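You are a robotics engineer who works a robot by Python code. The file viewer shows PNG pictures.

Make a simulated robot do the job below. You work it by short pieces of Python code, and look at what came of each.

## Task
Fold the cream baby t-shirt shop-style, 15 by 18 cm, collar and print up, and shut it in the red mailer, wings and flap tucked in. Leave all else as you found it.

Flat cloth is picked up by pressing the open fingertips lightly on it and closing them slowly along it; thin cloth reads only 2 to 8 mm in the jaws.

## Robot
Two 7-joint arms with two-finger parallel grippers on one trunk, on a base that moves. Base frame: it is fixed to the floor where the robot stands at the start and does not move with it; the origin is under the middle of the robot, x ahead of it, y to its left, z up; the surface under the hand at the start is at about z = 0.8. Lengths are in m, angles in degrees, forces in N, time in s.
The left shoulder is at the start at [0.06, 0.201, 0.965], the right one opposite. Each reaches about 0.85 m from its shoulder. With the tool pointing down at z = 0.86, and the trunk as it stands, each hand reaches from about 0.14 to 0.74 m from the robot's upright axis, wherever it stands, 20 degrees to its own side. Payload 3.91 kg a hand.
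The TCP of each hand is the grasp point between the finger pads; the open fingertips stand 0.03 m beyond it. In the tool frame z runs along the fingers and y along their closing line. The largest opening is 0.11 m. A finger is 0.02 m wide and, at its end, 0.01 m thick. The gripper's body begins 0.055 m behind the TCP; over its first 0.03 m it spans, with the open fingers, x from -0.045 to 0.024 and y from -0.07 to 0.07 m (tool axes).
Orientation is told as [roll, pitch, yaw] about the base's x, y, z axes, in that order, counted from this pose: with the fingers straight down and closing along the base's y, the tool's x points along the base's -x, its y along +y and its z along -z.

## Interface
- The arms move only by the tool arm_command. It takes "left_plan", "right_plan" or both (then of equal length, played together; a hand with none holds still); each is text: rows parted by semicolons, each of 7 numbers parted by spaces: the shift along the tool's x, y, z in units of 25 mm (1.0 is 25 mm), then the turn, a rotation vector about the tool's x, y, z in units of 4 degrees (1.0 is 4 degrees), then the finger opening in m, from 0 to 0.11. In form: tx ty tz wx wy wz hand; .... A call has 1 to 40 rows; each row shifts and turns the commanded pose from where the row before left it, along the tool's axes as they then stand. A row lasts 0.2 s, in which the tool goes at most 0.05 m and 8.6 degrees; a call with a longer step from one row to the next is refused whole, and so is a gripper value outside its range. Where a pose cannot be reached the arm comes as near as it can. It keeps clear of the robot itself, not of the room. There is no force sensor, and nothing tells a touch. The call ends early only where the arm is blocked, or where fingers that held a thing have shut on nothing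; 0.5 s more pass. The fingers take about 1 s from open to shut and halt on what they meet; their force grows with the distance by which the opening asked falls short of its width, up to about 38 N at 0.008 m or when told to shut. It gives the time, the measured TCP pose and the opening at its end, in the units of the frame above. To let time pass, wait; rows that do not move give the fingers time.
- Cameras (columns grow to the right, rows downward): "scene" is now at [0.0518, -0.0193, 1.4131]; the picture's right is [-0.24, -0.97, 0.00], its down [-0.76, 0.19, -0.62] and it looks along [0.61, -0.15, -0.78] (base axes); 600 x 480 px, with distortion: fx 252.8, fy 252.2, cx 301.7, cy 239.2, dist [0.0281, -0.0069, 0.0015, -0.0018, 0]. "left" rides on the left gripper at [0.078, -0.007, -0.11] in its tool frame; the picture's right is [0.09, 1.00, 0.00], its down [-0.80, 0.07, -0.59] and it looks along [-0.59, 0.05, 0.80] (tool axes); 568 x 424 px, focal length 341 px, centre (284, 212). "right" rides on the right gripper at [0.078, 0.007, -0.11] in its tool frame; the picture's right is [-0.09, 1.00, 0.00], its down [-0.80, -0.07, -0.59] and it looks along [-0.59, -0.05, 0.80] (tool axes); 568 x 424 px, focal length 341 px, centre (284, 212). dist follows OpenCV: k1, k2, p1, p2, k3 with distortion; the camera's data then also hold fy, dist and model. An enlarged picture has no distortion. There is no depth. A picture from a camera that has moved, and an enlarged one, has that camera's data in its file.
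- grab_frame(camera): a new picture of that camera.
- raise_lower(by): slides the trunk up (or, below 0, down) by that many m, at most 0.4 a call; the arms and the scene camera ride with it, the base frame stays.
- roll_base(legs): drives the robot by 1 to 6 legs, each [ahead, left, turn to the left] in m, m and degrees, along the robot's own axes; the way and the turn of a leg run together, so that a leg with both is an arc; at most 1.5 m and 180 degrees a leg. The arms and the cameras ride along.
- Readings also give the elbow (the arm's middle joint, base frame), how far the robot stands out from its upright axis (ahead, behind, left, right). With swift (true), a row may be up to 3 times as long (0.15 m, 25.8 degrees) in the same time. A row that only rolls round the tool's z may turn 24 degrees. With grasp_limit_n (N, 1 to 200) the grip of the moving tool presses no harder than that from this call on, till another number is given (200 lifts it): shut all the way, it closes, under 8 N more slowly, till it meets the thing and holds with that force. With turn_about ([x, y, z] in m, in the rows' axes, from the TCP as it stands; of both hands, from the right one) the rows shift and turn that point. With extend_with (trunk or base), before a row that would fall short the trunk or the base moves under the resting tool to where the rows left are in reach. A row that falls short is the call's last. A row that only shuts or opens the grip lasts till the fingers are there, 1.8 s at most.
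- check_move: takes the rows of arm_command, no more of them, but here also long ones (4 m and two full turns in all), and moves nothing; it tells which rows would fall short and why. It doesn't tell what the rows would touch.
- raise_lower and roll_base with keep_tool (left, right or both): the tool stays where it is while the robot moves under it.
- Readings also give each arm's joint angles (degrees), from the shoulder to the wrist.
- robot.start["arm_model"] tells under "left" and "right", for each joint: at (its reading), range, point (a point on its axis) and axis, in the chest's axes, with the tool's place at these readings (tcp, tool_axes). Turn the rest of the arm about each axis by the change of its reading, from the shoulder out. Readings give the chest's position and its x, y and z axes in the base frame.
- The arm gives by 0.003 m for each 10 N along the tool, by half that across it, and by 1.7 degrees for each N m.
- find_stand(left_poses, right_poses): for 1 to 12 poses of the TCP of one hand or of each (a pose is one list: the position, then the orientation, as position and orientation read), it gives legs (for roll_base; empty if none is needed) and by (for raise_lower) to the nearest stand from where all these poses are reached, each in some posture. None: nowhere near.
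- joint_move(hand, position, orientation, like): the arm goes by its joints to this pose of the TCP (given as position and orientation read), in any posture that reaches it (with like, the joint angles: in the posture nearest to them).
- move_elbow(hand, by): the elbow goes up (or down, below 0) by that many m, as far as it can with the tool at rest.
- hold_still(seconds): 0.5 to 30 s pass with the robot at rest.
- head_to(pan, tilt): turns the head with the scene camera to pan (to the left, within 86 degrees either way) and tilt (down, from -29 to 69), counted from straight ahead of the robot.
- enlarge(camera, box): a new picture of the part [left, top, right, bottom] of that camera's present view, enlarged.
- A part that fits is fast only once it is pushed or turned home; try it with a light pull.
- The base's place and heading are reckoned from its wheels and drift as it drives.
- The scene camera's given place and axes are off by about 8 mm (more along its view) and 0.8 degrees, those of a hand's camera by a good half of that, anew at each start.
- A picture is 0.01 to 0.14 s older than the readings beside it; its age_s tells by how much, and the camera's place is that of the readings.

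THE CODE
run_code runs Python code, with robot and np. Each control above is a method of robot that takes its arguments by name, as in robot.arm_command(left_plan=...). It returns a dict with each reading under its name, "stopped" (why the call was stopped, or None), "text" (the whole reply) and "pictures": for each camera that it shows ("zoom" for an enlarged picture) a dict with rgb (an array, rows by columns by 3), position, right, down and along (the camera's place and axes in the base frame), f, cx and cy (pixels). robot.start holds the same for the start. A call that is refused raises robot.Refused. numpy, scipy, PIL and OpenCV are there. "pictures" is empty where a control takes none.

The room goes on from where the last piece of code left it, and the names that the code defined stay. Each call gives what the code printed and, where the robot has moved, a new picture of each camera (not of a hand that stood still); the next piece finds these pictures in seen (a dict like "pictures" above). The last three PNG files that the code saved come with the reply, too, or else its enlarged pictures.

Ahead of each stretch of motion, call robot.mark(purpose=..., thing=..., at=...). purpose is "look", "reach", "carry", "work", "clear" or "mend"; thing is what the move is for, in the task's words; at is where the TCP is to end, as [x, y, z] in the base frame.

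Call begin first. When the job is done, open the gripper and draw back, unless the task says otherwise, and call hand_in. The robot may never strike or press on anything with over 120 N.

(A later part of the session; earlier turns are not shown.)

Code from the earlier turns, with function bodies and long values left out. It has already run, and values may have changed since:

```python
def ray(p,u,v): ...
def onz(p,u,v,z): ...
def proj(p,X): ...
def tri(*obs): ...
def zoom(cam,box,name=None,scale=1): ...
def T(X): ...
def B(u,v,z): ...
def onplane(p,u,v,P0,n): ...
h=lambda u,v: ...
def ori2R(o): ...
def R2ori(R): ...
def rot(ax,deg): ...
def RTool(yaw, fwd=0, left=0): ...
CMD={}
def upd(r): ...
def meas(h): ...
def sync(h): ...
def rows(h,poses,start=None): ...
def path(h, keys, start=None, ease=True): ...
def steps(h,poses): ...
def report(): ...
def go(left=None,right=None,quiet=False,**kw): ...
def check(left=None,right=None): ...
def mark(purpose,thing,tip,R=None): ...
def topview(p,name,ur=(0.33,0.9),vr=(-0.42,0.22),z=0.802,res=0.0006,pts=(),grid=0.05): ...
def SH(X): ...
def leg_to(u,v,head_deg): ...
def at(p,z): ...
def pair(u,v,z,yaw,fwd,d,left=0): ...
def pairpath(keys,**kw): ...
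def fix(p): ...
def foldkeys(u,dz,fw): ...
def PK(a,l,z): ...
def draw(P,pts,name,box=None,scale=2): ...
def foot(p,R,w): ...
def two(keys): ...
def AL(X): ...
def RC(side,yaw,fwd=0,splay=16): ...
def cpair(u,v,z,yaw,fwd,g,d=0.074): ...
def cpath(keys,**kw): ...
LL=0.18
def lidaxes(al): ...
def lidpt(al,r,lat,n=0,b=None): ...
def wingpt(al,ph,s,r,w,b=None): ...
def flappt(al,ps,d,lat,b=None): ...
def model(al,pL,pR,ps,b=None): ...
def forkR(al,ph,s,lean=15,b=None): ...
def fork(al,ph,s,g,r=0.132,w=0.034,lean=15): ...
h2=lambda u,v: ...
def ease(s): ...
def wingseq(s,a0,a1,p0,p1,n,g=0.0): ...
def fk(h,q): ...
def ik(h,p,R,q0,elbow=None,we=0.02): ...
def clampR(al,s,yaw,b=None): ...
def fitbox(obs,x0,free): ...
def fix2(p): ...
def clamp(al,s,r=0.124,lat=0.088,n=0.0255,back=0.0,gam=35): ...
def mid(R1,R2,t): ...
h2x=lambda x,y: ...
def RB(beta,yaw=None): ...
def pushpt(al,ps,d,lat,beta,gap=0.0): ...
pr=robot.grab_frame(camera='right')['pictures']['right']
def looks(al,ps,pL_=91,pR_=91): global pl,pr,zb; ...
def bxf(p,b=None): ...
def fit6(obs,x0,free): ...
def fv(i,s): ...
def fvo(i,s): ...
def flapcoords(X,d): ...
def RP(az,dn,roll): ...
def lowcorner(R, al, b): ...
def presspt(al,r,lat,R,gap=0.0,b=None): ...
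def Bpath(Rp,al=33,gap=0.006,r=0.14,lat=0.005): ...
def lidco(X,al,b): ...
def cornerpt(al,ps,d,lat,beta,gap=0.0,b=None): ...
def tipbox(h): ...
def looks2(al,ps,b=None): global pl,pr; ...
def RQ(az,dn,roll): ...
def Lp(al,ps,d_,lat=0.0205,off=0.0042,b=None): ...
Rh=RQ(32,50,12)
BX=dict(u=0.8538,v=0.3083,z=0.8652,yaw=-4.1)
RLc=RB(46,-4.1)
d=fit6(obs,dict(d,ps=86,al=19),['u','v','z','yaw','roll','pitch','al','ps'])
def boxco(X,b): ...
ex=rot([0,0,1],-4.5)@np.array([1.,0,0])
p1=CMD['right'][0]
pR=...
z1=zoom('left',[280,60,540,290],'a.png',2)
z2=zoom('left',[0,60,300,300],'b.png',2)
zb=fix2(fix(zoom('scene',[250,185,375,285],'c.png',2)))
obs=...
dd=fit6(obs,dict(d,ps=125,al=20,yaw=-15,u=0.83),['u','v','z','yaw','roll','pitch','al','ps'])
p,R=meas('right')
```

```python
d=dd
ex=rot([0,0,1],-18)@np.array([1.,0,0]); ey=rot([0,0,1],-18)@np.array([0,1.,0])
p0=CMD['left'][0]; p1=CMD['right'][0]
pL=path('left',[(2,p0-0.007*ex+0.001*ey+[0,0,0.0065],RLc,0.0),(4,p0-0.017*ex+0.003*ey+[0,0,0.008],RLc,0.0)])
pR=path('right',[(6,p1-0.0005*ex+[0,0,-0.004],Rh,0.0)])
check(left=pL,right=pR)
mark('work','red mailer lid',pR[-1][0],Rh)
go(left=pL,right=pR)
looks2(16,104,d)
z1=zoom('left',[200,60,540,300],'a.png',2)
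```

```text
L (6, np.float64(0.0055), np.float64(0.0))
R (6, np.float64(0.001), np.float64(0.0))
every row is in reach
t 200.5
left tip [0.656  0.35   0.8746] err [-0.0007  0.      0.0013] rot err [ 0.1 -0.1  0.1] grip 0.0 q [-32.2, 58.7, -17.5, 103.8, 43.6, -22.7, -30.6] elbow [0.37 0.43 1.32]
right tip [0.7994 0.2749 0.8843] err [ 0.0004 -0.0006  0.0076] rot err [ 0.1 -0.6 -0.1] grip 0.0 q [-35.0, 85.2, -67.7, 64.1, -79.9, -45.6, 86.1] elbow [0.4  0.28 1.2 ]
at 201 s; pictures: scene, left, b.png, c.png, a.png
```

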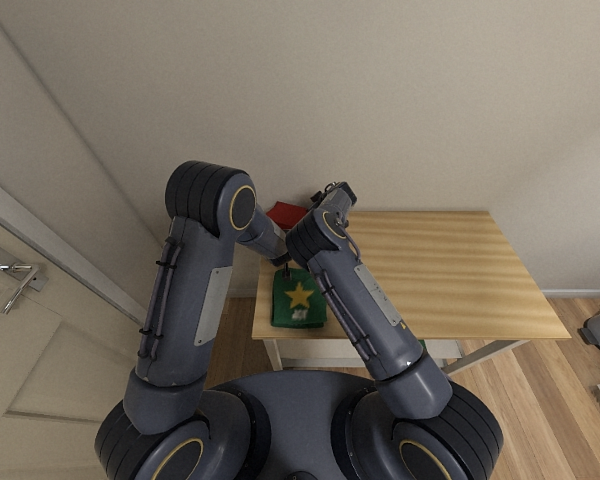

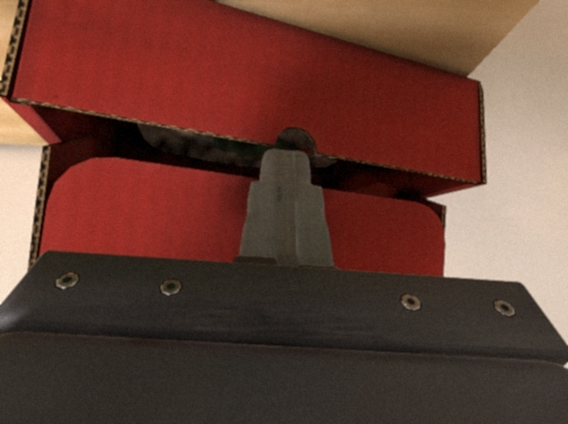

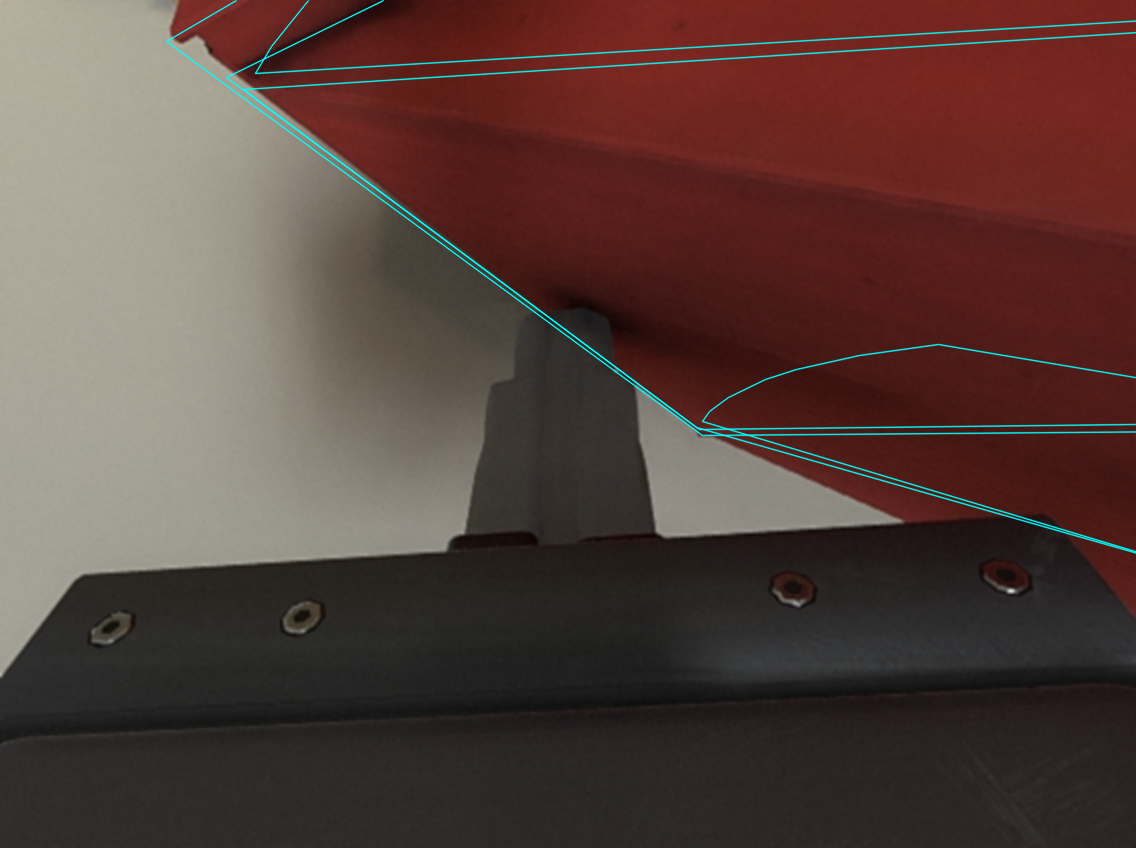

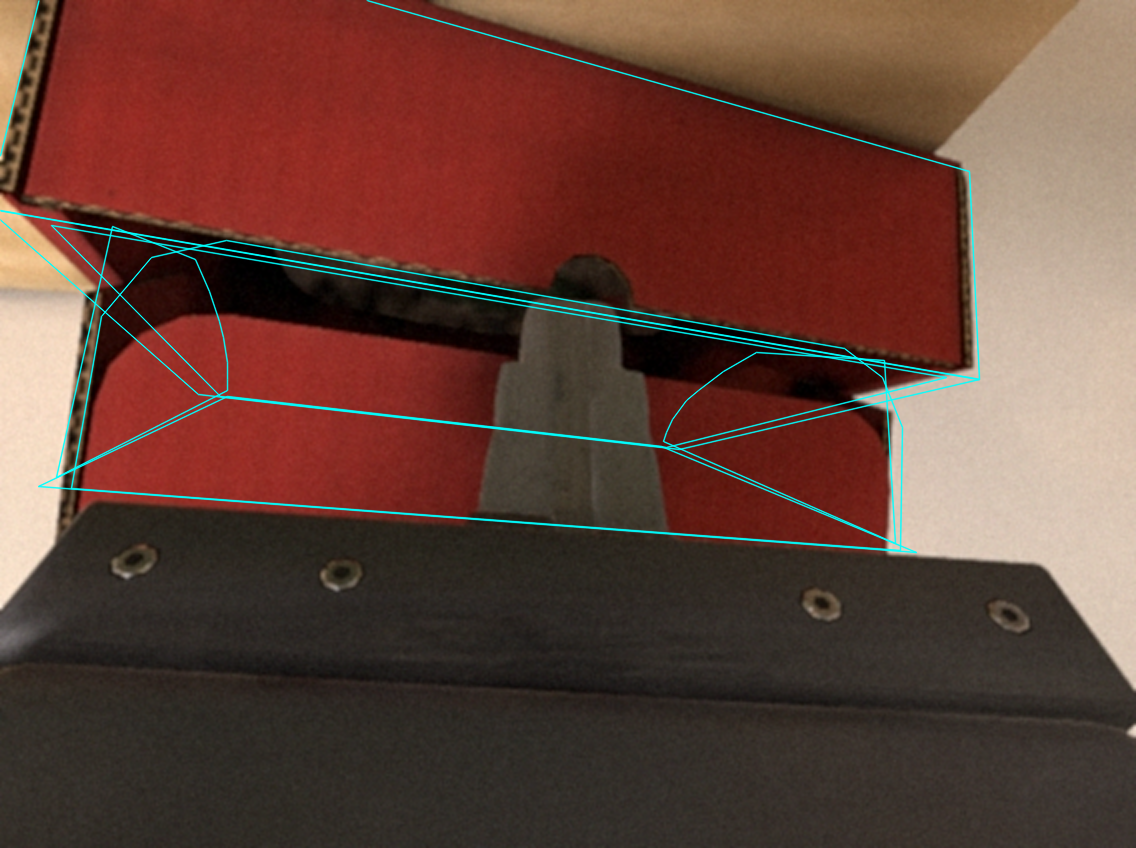

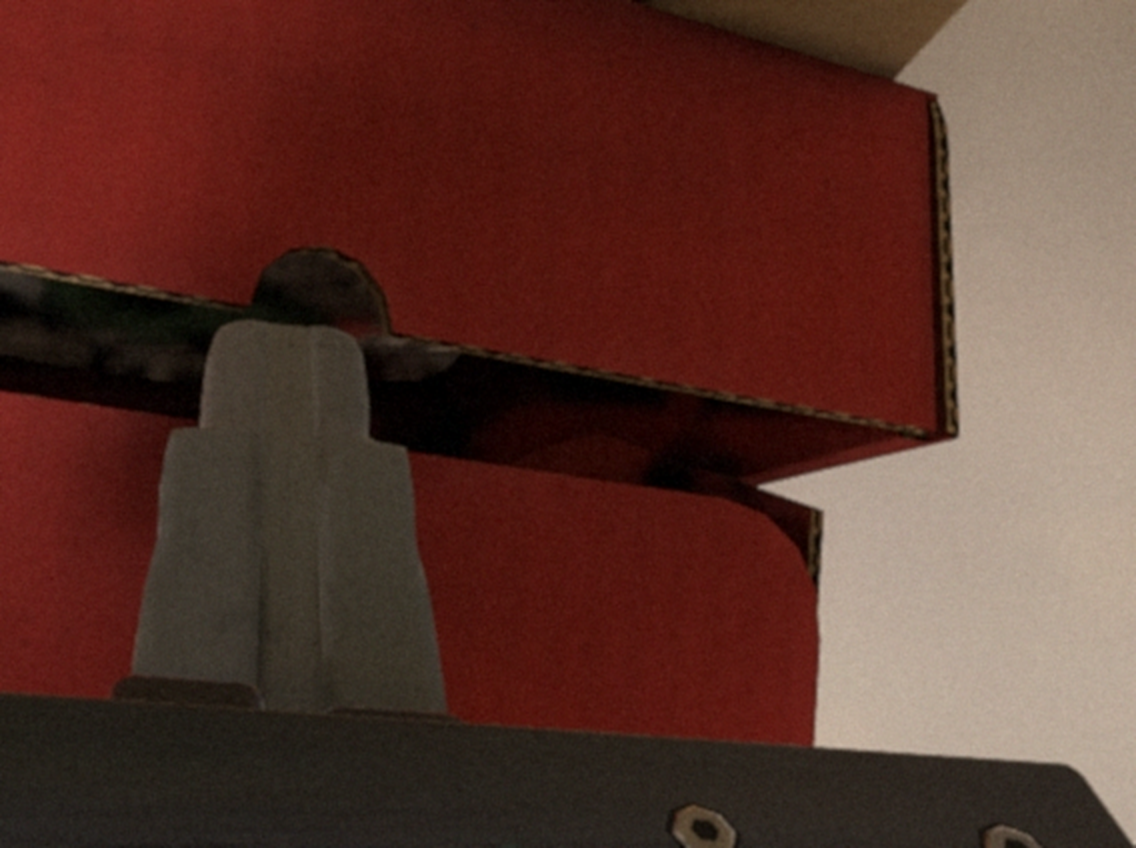

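```python
z2=zoom('left',[0,60,300,300],'b.png',2)
z3=zoom('left',[230,125,340,215],'c0.png',2)
draw(z3,tipbox('left'),'c.png')
```

```text
at 201 s; pictures: b.png, c0.png, c.png
```

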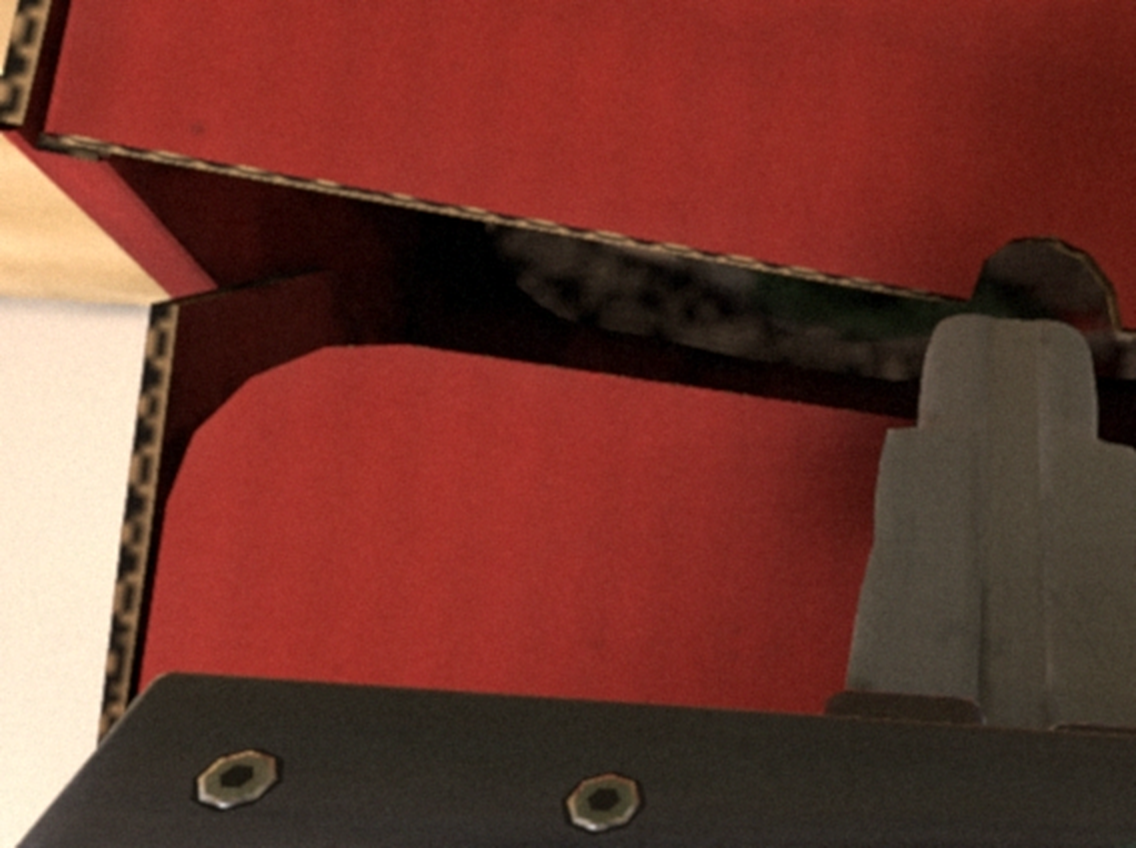

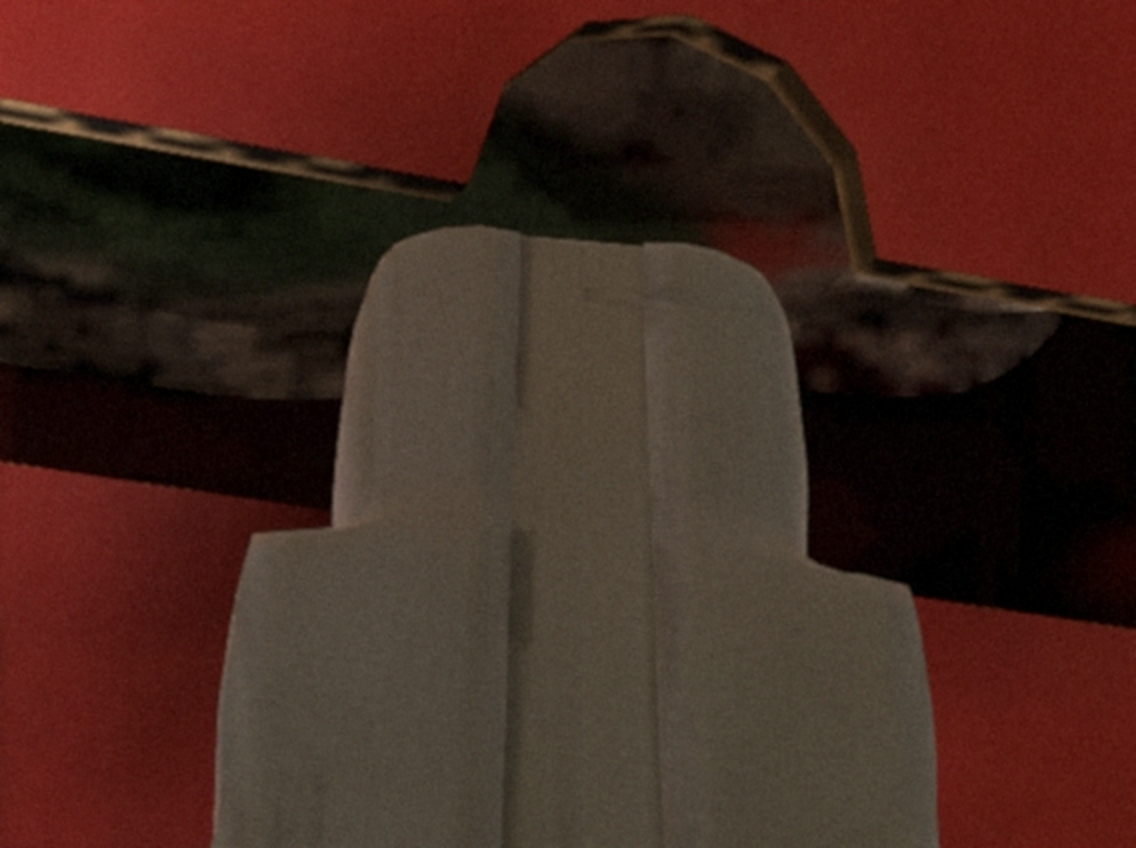

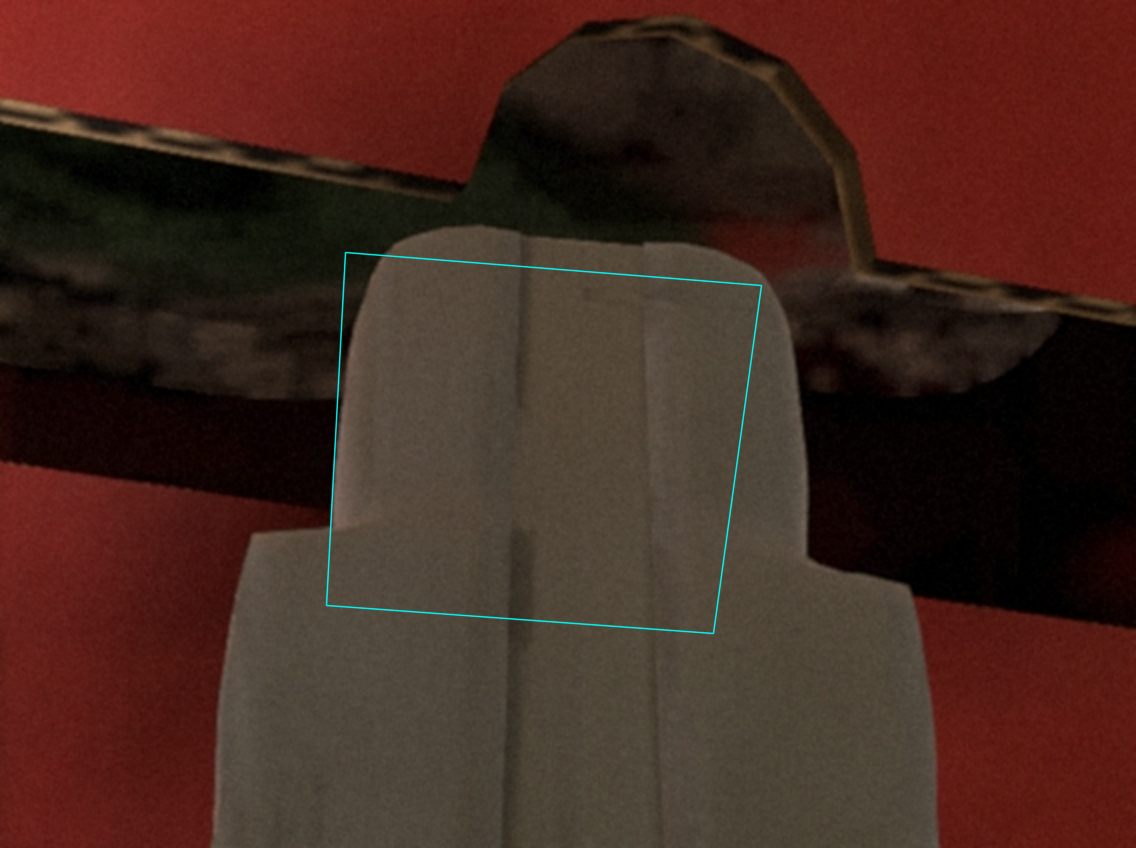

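```python
p0=CMD['left'][0]; p1=CMD['right'][0]
pL=path('left',[(1,p0,RLc,0.0),(5,p0-0.016*ex+0.001*ey+[0,0,0.003],RLc,0.0)])
pR=path('right',[(2,p1+[0,0,0.0055],Rh,0.0),(4,p1+[0,0,0.006],Rh,0.0)])
mark('mend','mailer flap',pL[-1][0],RLc)
go(left=pL,right=pR)
looks2(22,92,d)
z1=zoom('left',[280,60,540,290],'a.png',2)
z2=zoom('left',[0,60,300,300],'b.png',2)
```

```text
t 202.3
left tip [0.6413 0.3564 0.8779] err [-0.0005  0.0006  0.0017] rot err [ 0.1 -0.2  0.2] grip 0.0 q [-31.8, 56.7, -16.3, 107.5, 41.6, -25.1, -29.1] elbow [0.37 0.44 1.33]
right tip [0.7982 0.2751 0.8858] err [-0.0009 -0.0004  0.0032] rot err [-0.  -0.1  0. ] grip 0.0 q [-35.2, 85.0, -67.9, 64.2, -80.8, -46.0, 86.9] elbow [0.4  0.28 1.2 ]
at 202 s; pictures: scene, left, c.png, a.png, b.png
```

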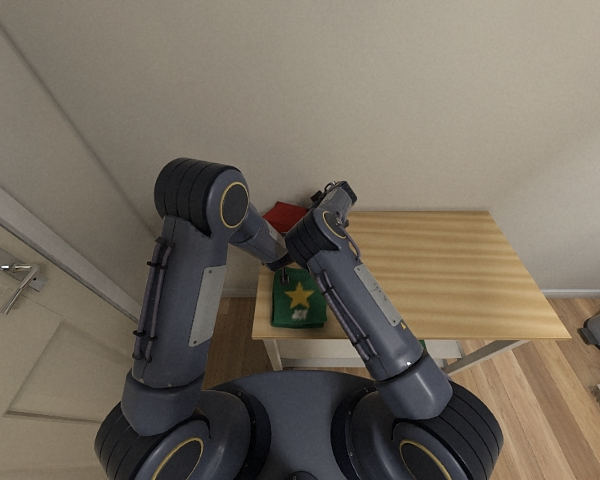

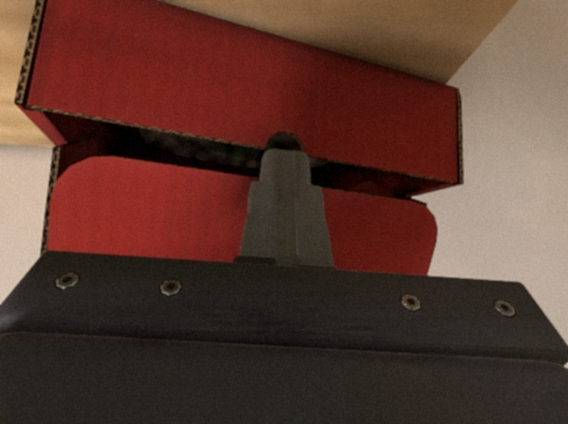

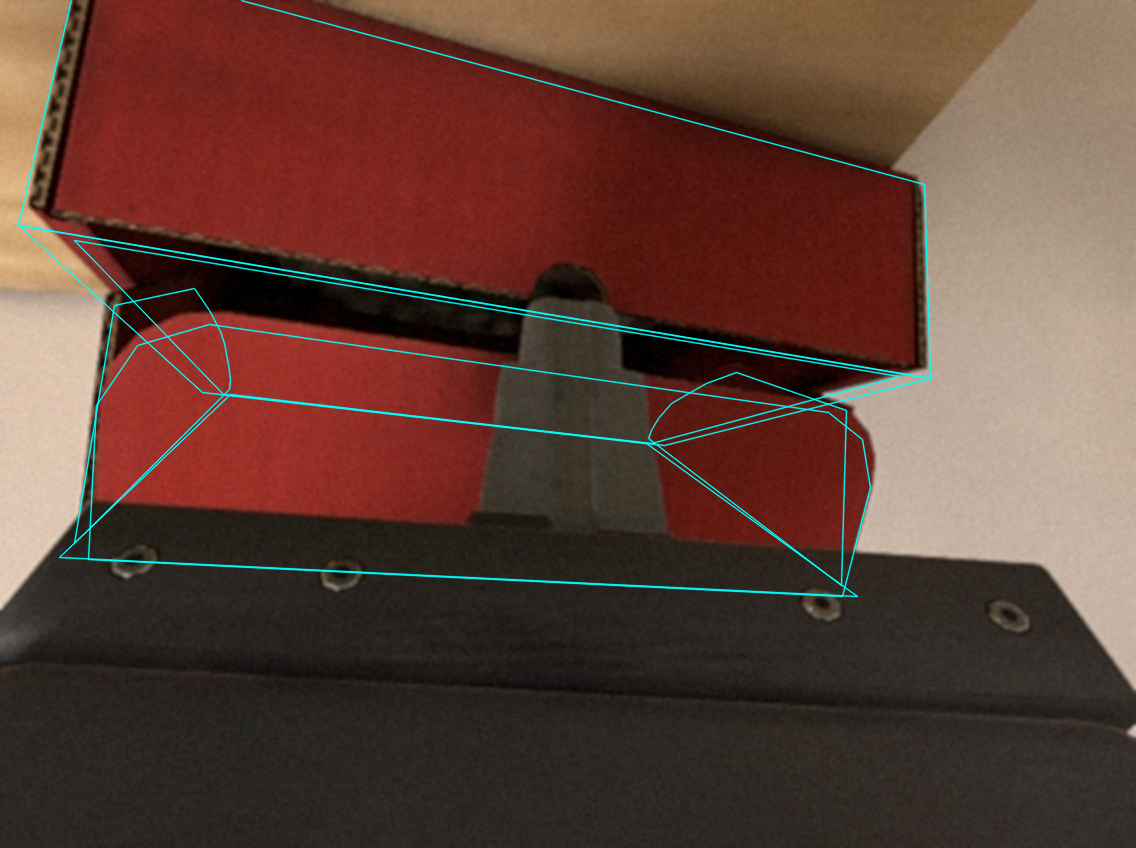

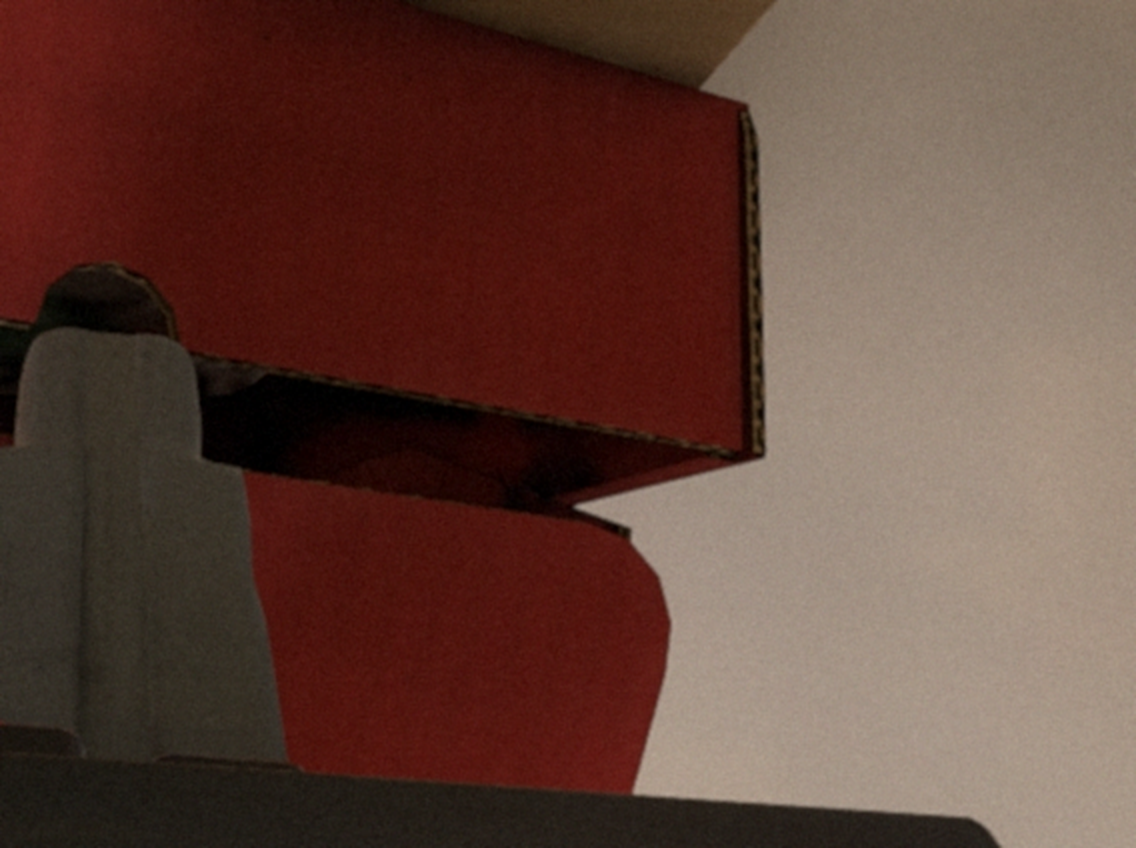

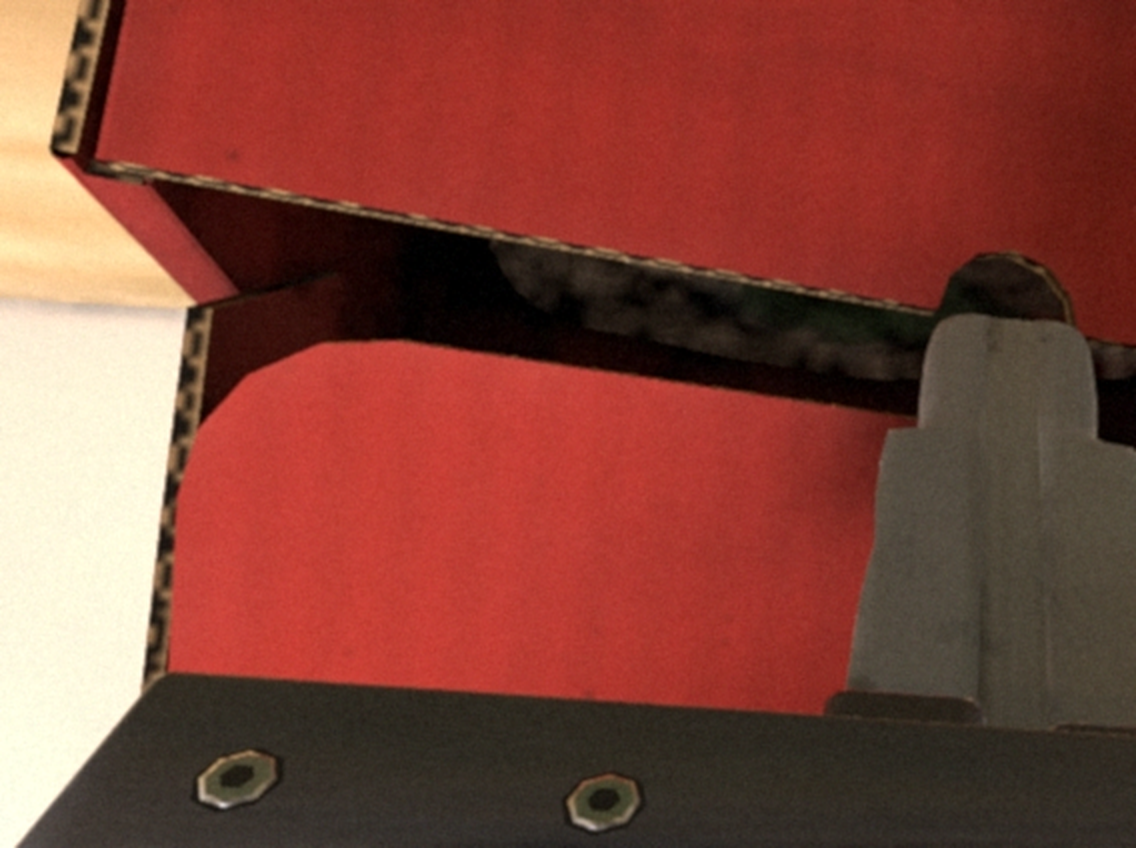

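```python
obs=[]
for i,xy in enumerate([(667,672),(670,622),(660,577),(629,542),(580,522)]): obs.append((z1,fvo(i,1),h2x(*xy)))
for i,xy in enumerate([(178,497),(197,430),(246,375),(321,342),(400,339)]): obs.append((z2,fvo(i,-1),h2x(*xy)))
obs+=[(z1,lambda d,b:bxf((-0.185,0.117,-0.003),b),h2x(764,456)),(z1,lambda d,b:bxf((-0.185,0.1125,-0.0676),b),h2x(744,104)),(z2,lambda d,b:bxf((-0.185,-0.117,-0.003),b),h2x(50,150)),
 (z1,lambda d,b:wingpt(d['al'],90,1,0.155,0.0535,b),h2x(626,527)),(z2,lambda d,b:wingpt(d['al'],90,-1,0.155,0.0535,b),h2x(200,307))]
dd=fit6(obs,dict(d,ps=90,al=22),['u','v','z','yaw','al','ps'])
p,R=meas('left')
print('flap tip',boxco(flappt(dd['al'],dd['ps'],0.0548,0.0,dd),dd))
for s in(1,-1):
    for y in(-0.008,0.008): print(flapcoords(p+s*0.01*R[:,0]+y*R[:,1],dd),boxco(p+s*0.01*R[:,0]+y*R[:,1],dd))
p,R=meas('right'); print(lidco(p+lowcorner(R,18,BX),dd['al'],dd))
looks2(dd['al'],dd['ps'],dd)
```

```text
{'u': 0.8287, 'v': 0.2961, 'z': 0.8662, 'yaw': -19.5125, 'al': 21.1802, 'ps': 93.5386, 'roll': 0.4447, 'pitch': 0.0144, 'R': 0.0216, 'fl': 0.0548, 'fw': 0.1005, 'pL': 89.8142, 'pR': 88.3338} [-0.1  0.3 -0.1  0.2 -0.8  0.1 -0.4  0.3  0.9  0.8 -0.3 -0.5  0.1 -0.5
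  0.3 -0.3 -0.3  0.2 -0.5  0.3  0.9  0.9 -0.6 -0.9  0.3  0.2 -0.1 -0.2
  0.5 -0.7]
flap tip [-0.1844  0.      0.0128]
[ 0.0676 -0.0154  0.0138] [-0.2015 -0.0154  0.0048]
[0.069  0.     0.0179] [-0.2058  0.      0.0047]
[ 0.0502 -0.0114  0.0049] [-0.1877 -0.0114  0.0187]
[0.0516 0.004  0.0089] [-0.192   0.004   0.0186]
[ 0.0335 -0.0328 -0.0011]
at 202 s; pictures: b.png, c.png
```

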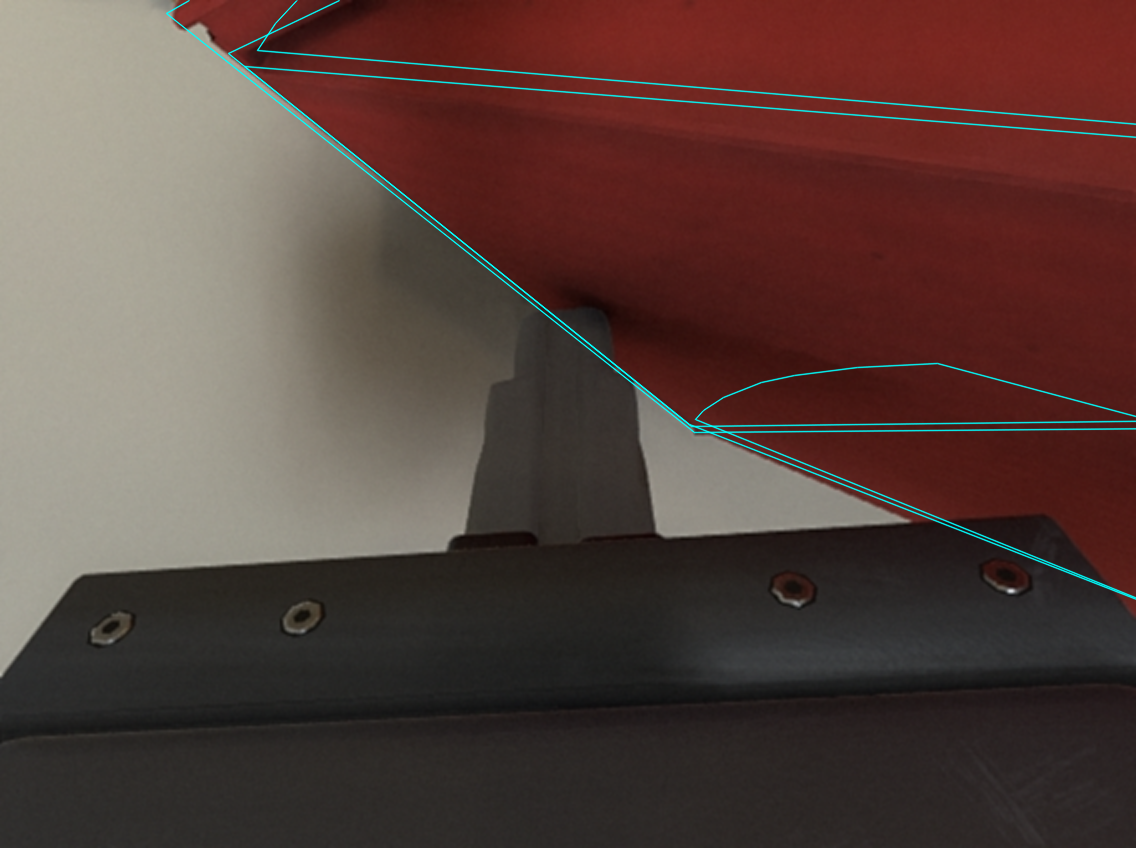

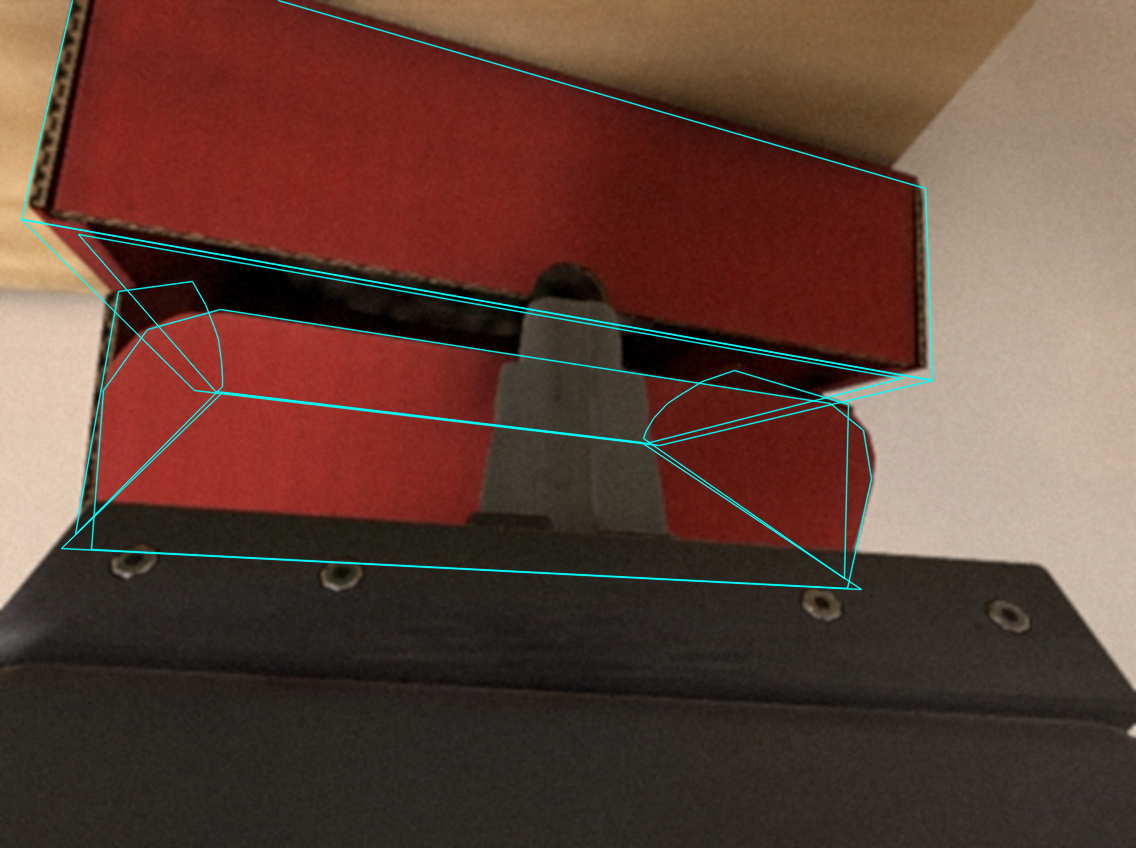

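```python
d=dd
ex=rot([0,0,1],-19)@np.array([1.,0,0]); ey=rot([0,0,1],-19)@np.array([0,1.,0]); ez=np.array([0,0,1.])
p1=CMD['right'][0]
pR=path('right',[(2,p1-0.003*ex+0.008*ez,Rh,0.0),(2,p1-0.022*ex+0.018*ez,Rh,0.0),(2,p1-0.038*ex+0.020*ez,Rh,0.0),(3,p1-0.0397*ex+0.0128*ez,Rh,0.0),(3,p1-0.0398*ex+0.0120*ez,Rh,0.0)])
p0,R0,_=CMD['left']; pm,Rm=meas('left')
RL2=RB(46,-14)
c_now=boxco(pm-0.01*Rm[:,0],d); print(c_now)
def Lcorner(c,R): return bxf(c,d)+0.01*R[:,0]+(p0-pm)
pL=path('left',[(3,p0,R0,0.0),(4,Lcorner((-0.190,-0.002,0.0200),RL2),RL2,0.0),(1,None,None,0.0),(4,Lcorner((-0.1782,-0.001,0.0185),RL2),RL2,0.0)])
print(p0,[l[0].round(4).tolist() for l in pL][3:],pR[-1][0])
for p,R,g in pR[5:]:
    pts=[p-s*R[:,2]+x*R[:,0]+y*R[:,1] for s in(0.085,0.115) for x in(-0.045,0.024) for y in(-0.07,0.07)]
    print(round(min(-lidco(X,21,d)[2] for X in pts),3),lidco(p-0.14*R[:,2]+0.078*R[:,0],21,d).round(3))
# later part, for the check only
ext=[(pR[-1][0]+[0,0,-z],Rh,0.0) for z in(0.008,0.016,0.026)]
check(left=pL+[pL[-1]]*3,right=pR+ext)
```

```text
[-0.1898 -0.0037  0.0186]
[0.6418 0.3558 0.8762] [[0.6419, 0.3563, 0.8765], [0.6421, 0.3573, 0.8769], [0.6423, 0.3583, 0.8774], [0.6424, 0.3587, 0.8776], [0.6424, 0.3587, 0.8776], [0.6442, 0.3583, 0.8774], [0.6481, 0.3572, 0.8769], [0.6521, 0.3562, 0.8764], [0.6539, 0.3557, 0.8761]] [0.7614 0.2885 0.8947]
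0.012 [ 0.159 -0.158 -0.043]
0.01 [ 0.16  -0.158 -0.041]
0.007 [ 0.159 -0.158 -0.037]
0.005 [ 0.158 -0.158 -0.035]
0.004 [ 0.158 -0.158 -0.035]
0.004 [ 0.158 -0.158 -0.034]
0.004 [ 0.158 -0.158 -0.034]
L (15, np.float64(0.0041), np.float64(3.4))
R (15, np.float64(0.0118), np.float64(0.0))
every row is in reach
at 202 s; pictures: scene
```

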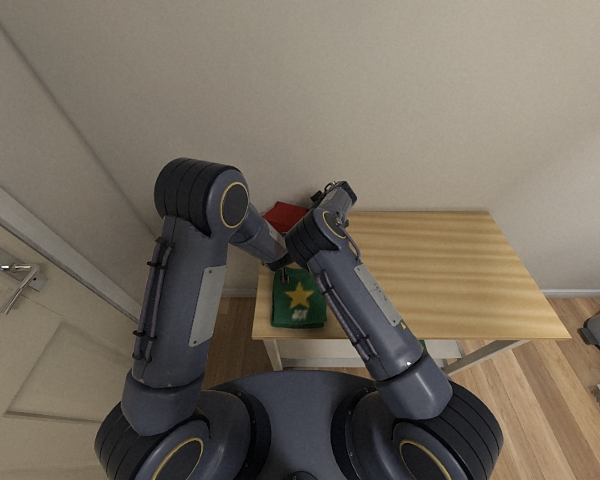

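```python
Rh2=rot(Rh[:,2],8)@Rh
dc=lowcorner(Rh,19,d)-lowcorner(Rh2,19,d); print(dc)
pR=path('right',[(2,p1-0.003*ex+0.008*ez,mid(Rh,Rh2,0.3),0.0),(2,p1-0.022*ex+0.018*ez+dc,mid(Rh,Rh2,0.8),0.0),(2,p1-0.038*ex+0.020*ez+dc,Rh2,0.0),(3,p1-0.0397*ex+0.0128*ez+dc,Rh2,0.0),(3,p1-0.0398*ex+0.0120*ez+dc,Rh2,0.0)])
p,R,g=pR[-1]
pts=[p-s*R[:,2]+x*R[:,0]+y*R[:,1] for s in(0.085,0.115) for x in(-0.045,0.024) for y in(-0.07,0.07)]
print(round(min(-lidco(X,19,d)[2] for X in pts),3),lidco(p-0.14*R[:,2]+0.078*R[:,0],19,d).round(3))
mark('work','mailer flap',pL[-1][0],RL2)
go(left=pL,right=pR)
looks2(19,103,d)
z1=zoom('left',[280,60,540,290],'a.png',2)
z2=zoom('left',[0,60,300,300],'b.png',2)
```

```text
[ 0.0002 -0.0015 -0.0005]
0.015 [ 0.164 -0.154 -0.035]
t 205.1
left tip [0.6514 0.357  0.8753] err [-0.0024  0.0012 -0.0008] rot err [0.1 0.5 0. ] grip 0.0 q [-22.9, 54.8, -11.2, 106.2, 26.3, -21.1, -29.8] elbow [0.38 0.48 1.32]
right tip [0.7627 0.286  0.9027] err [ 0.0011 -0.0009  0.0086] rot err [-0.1 -0.7 -0.1] grip 0.0 q [-41.7, 80.9, -66.4, 75.1, -78.6, -44.5, 89.1] elbow [0.37 0.3  1.23]
at 205 s; pictures: scene, right, left, c.png, a.png, b.png
```

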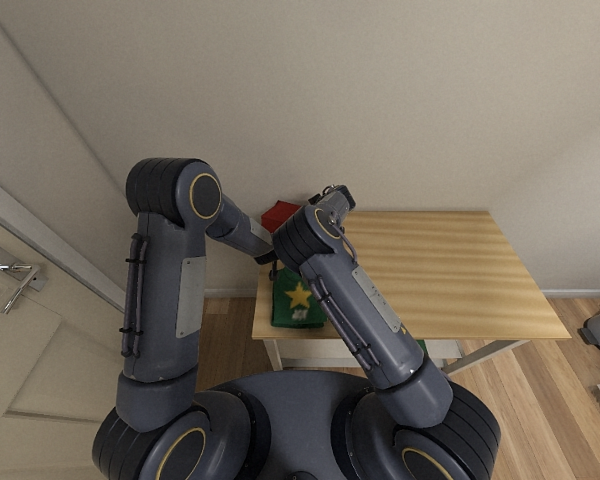

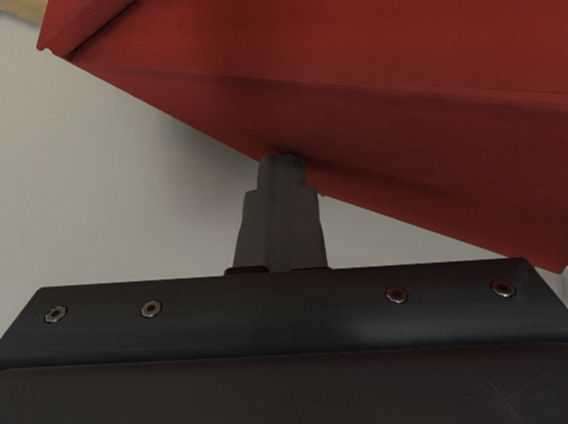

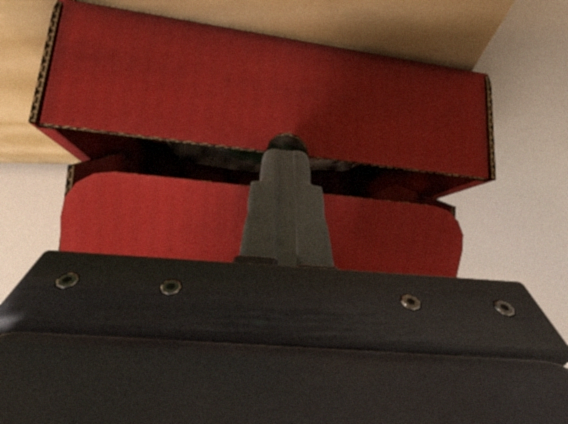

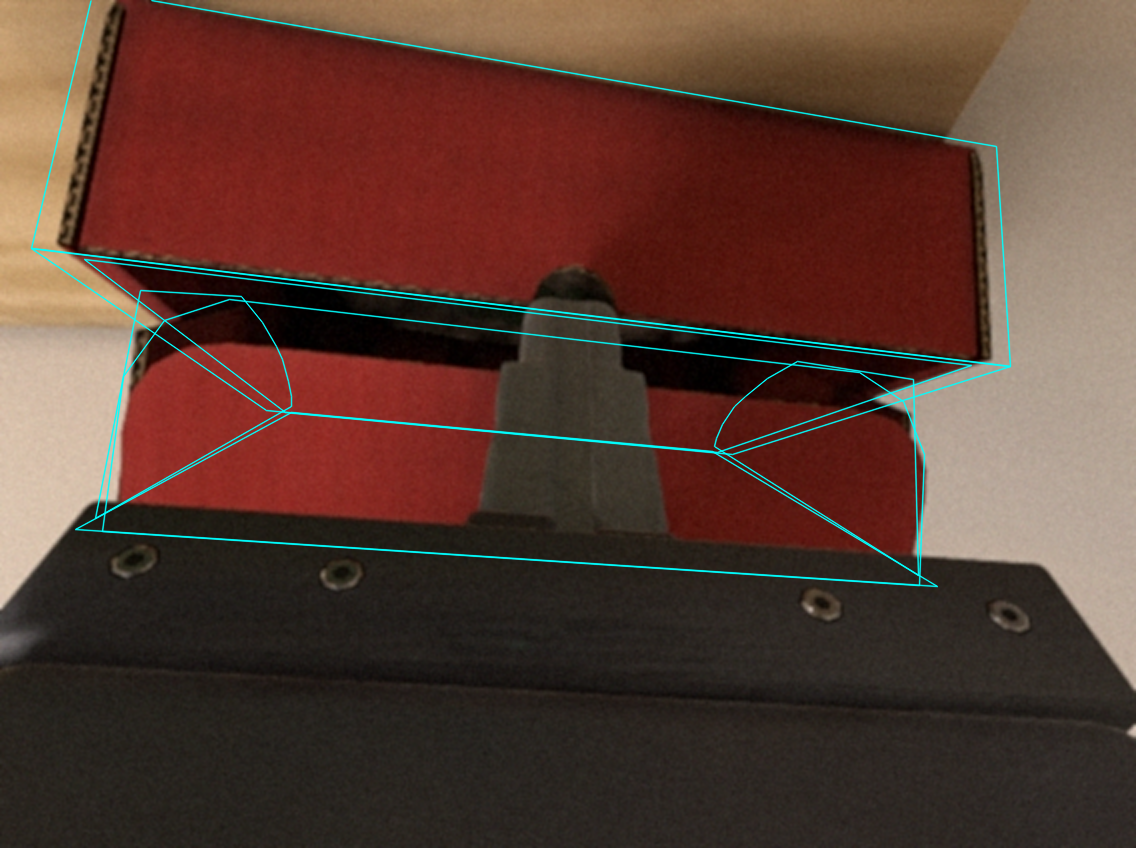

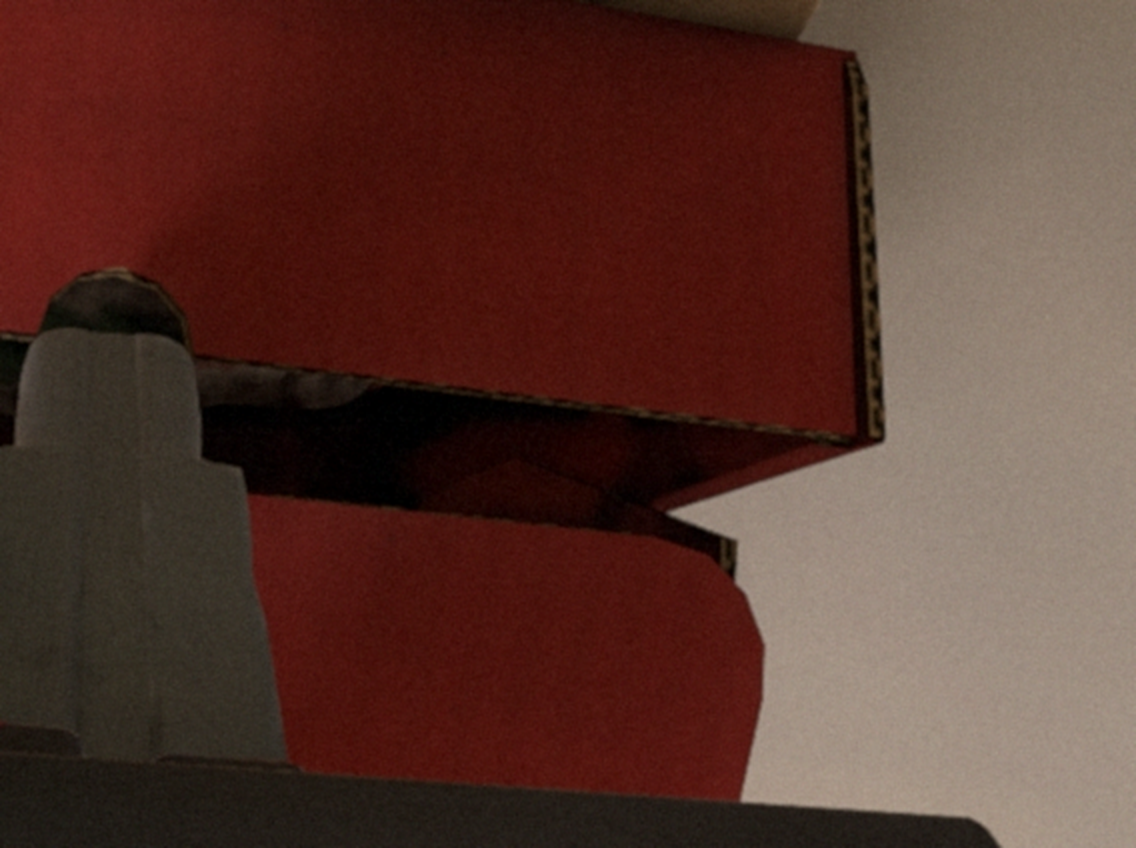

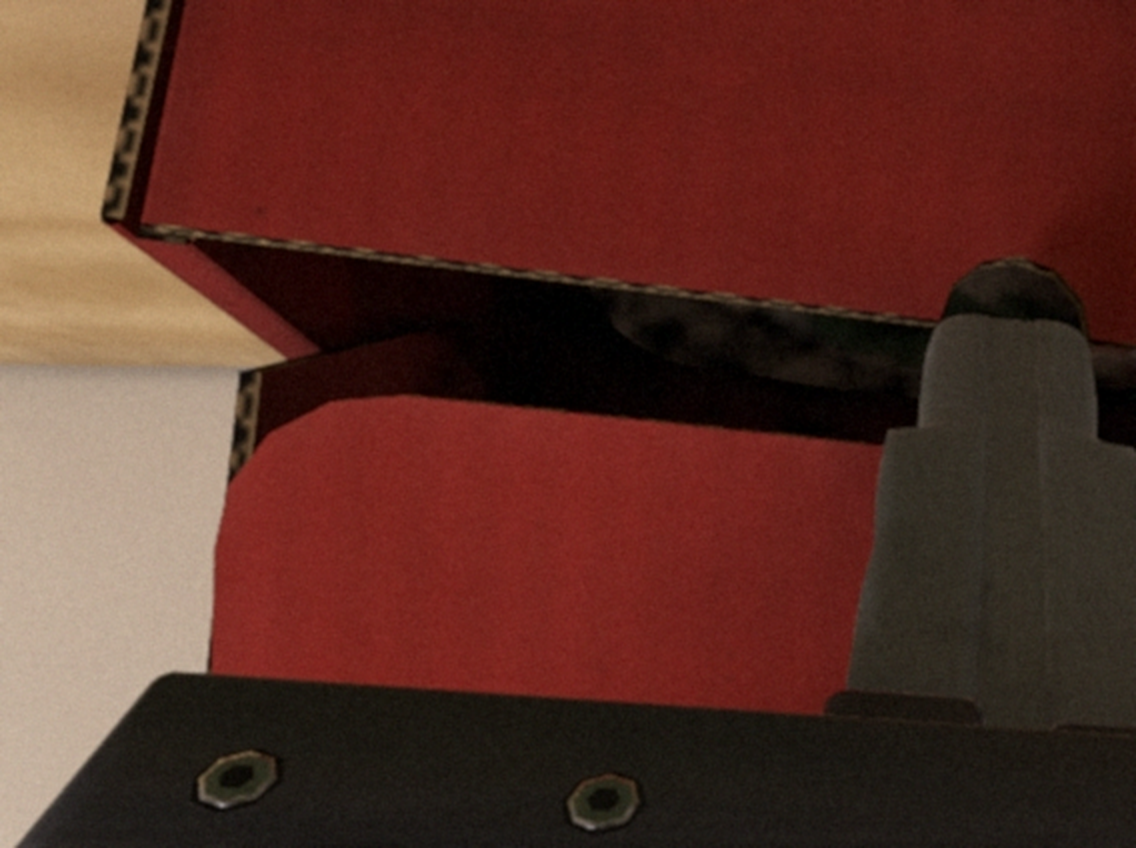

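```python
p0=CMD['left'][0]; p1=CMD['right'][0]
pL=path('left',[(1,p0,RL2,0.0),(6,p0-0.034*ex-0.001*ez,RL2,0.0)])
pR=path('right',[(2,p1+0.008*ez,Rh2,0.0),(5,p1+0.008*ez,Rh2,0.0)])
mark('mend','mailer flap',pL[-1][0],RL2)
go(left=pL,right=pR)
looks2(22,85,d)
z1=zoom('left',[280,60,540,290],'a.png',2)
z2=zoom('left',[20,60,320,300],'b.png',2)
```

```text
t 206.9
left tip [0.6217 0.3674 0.8769] err [0.     0.0006 0.0017] rot err [-0.  -0.1  0.1] grip 0.0 q [-21.3, 52.2, -9.1, 113.3, 23.4, -26.7, -28.1] elbow [0.37 0.5  1.33]
right tip [0.7605 0.2869 0.9048] err [-0.0011 -0.0001  0.0026] rot err [-0.2  0.   0.2] grip 0.0 q [-42.2, 81.0, -67.2, 75.2, -79.4, -45.4, 90.3] elbow [0.37 0.31 1.23]
at 207 s; pictures: scene, left, c.png, a.png, b.png
```

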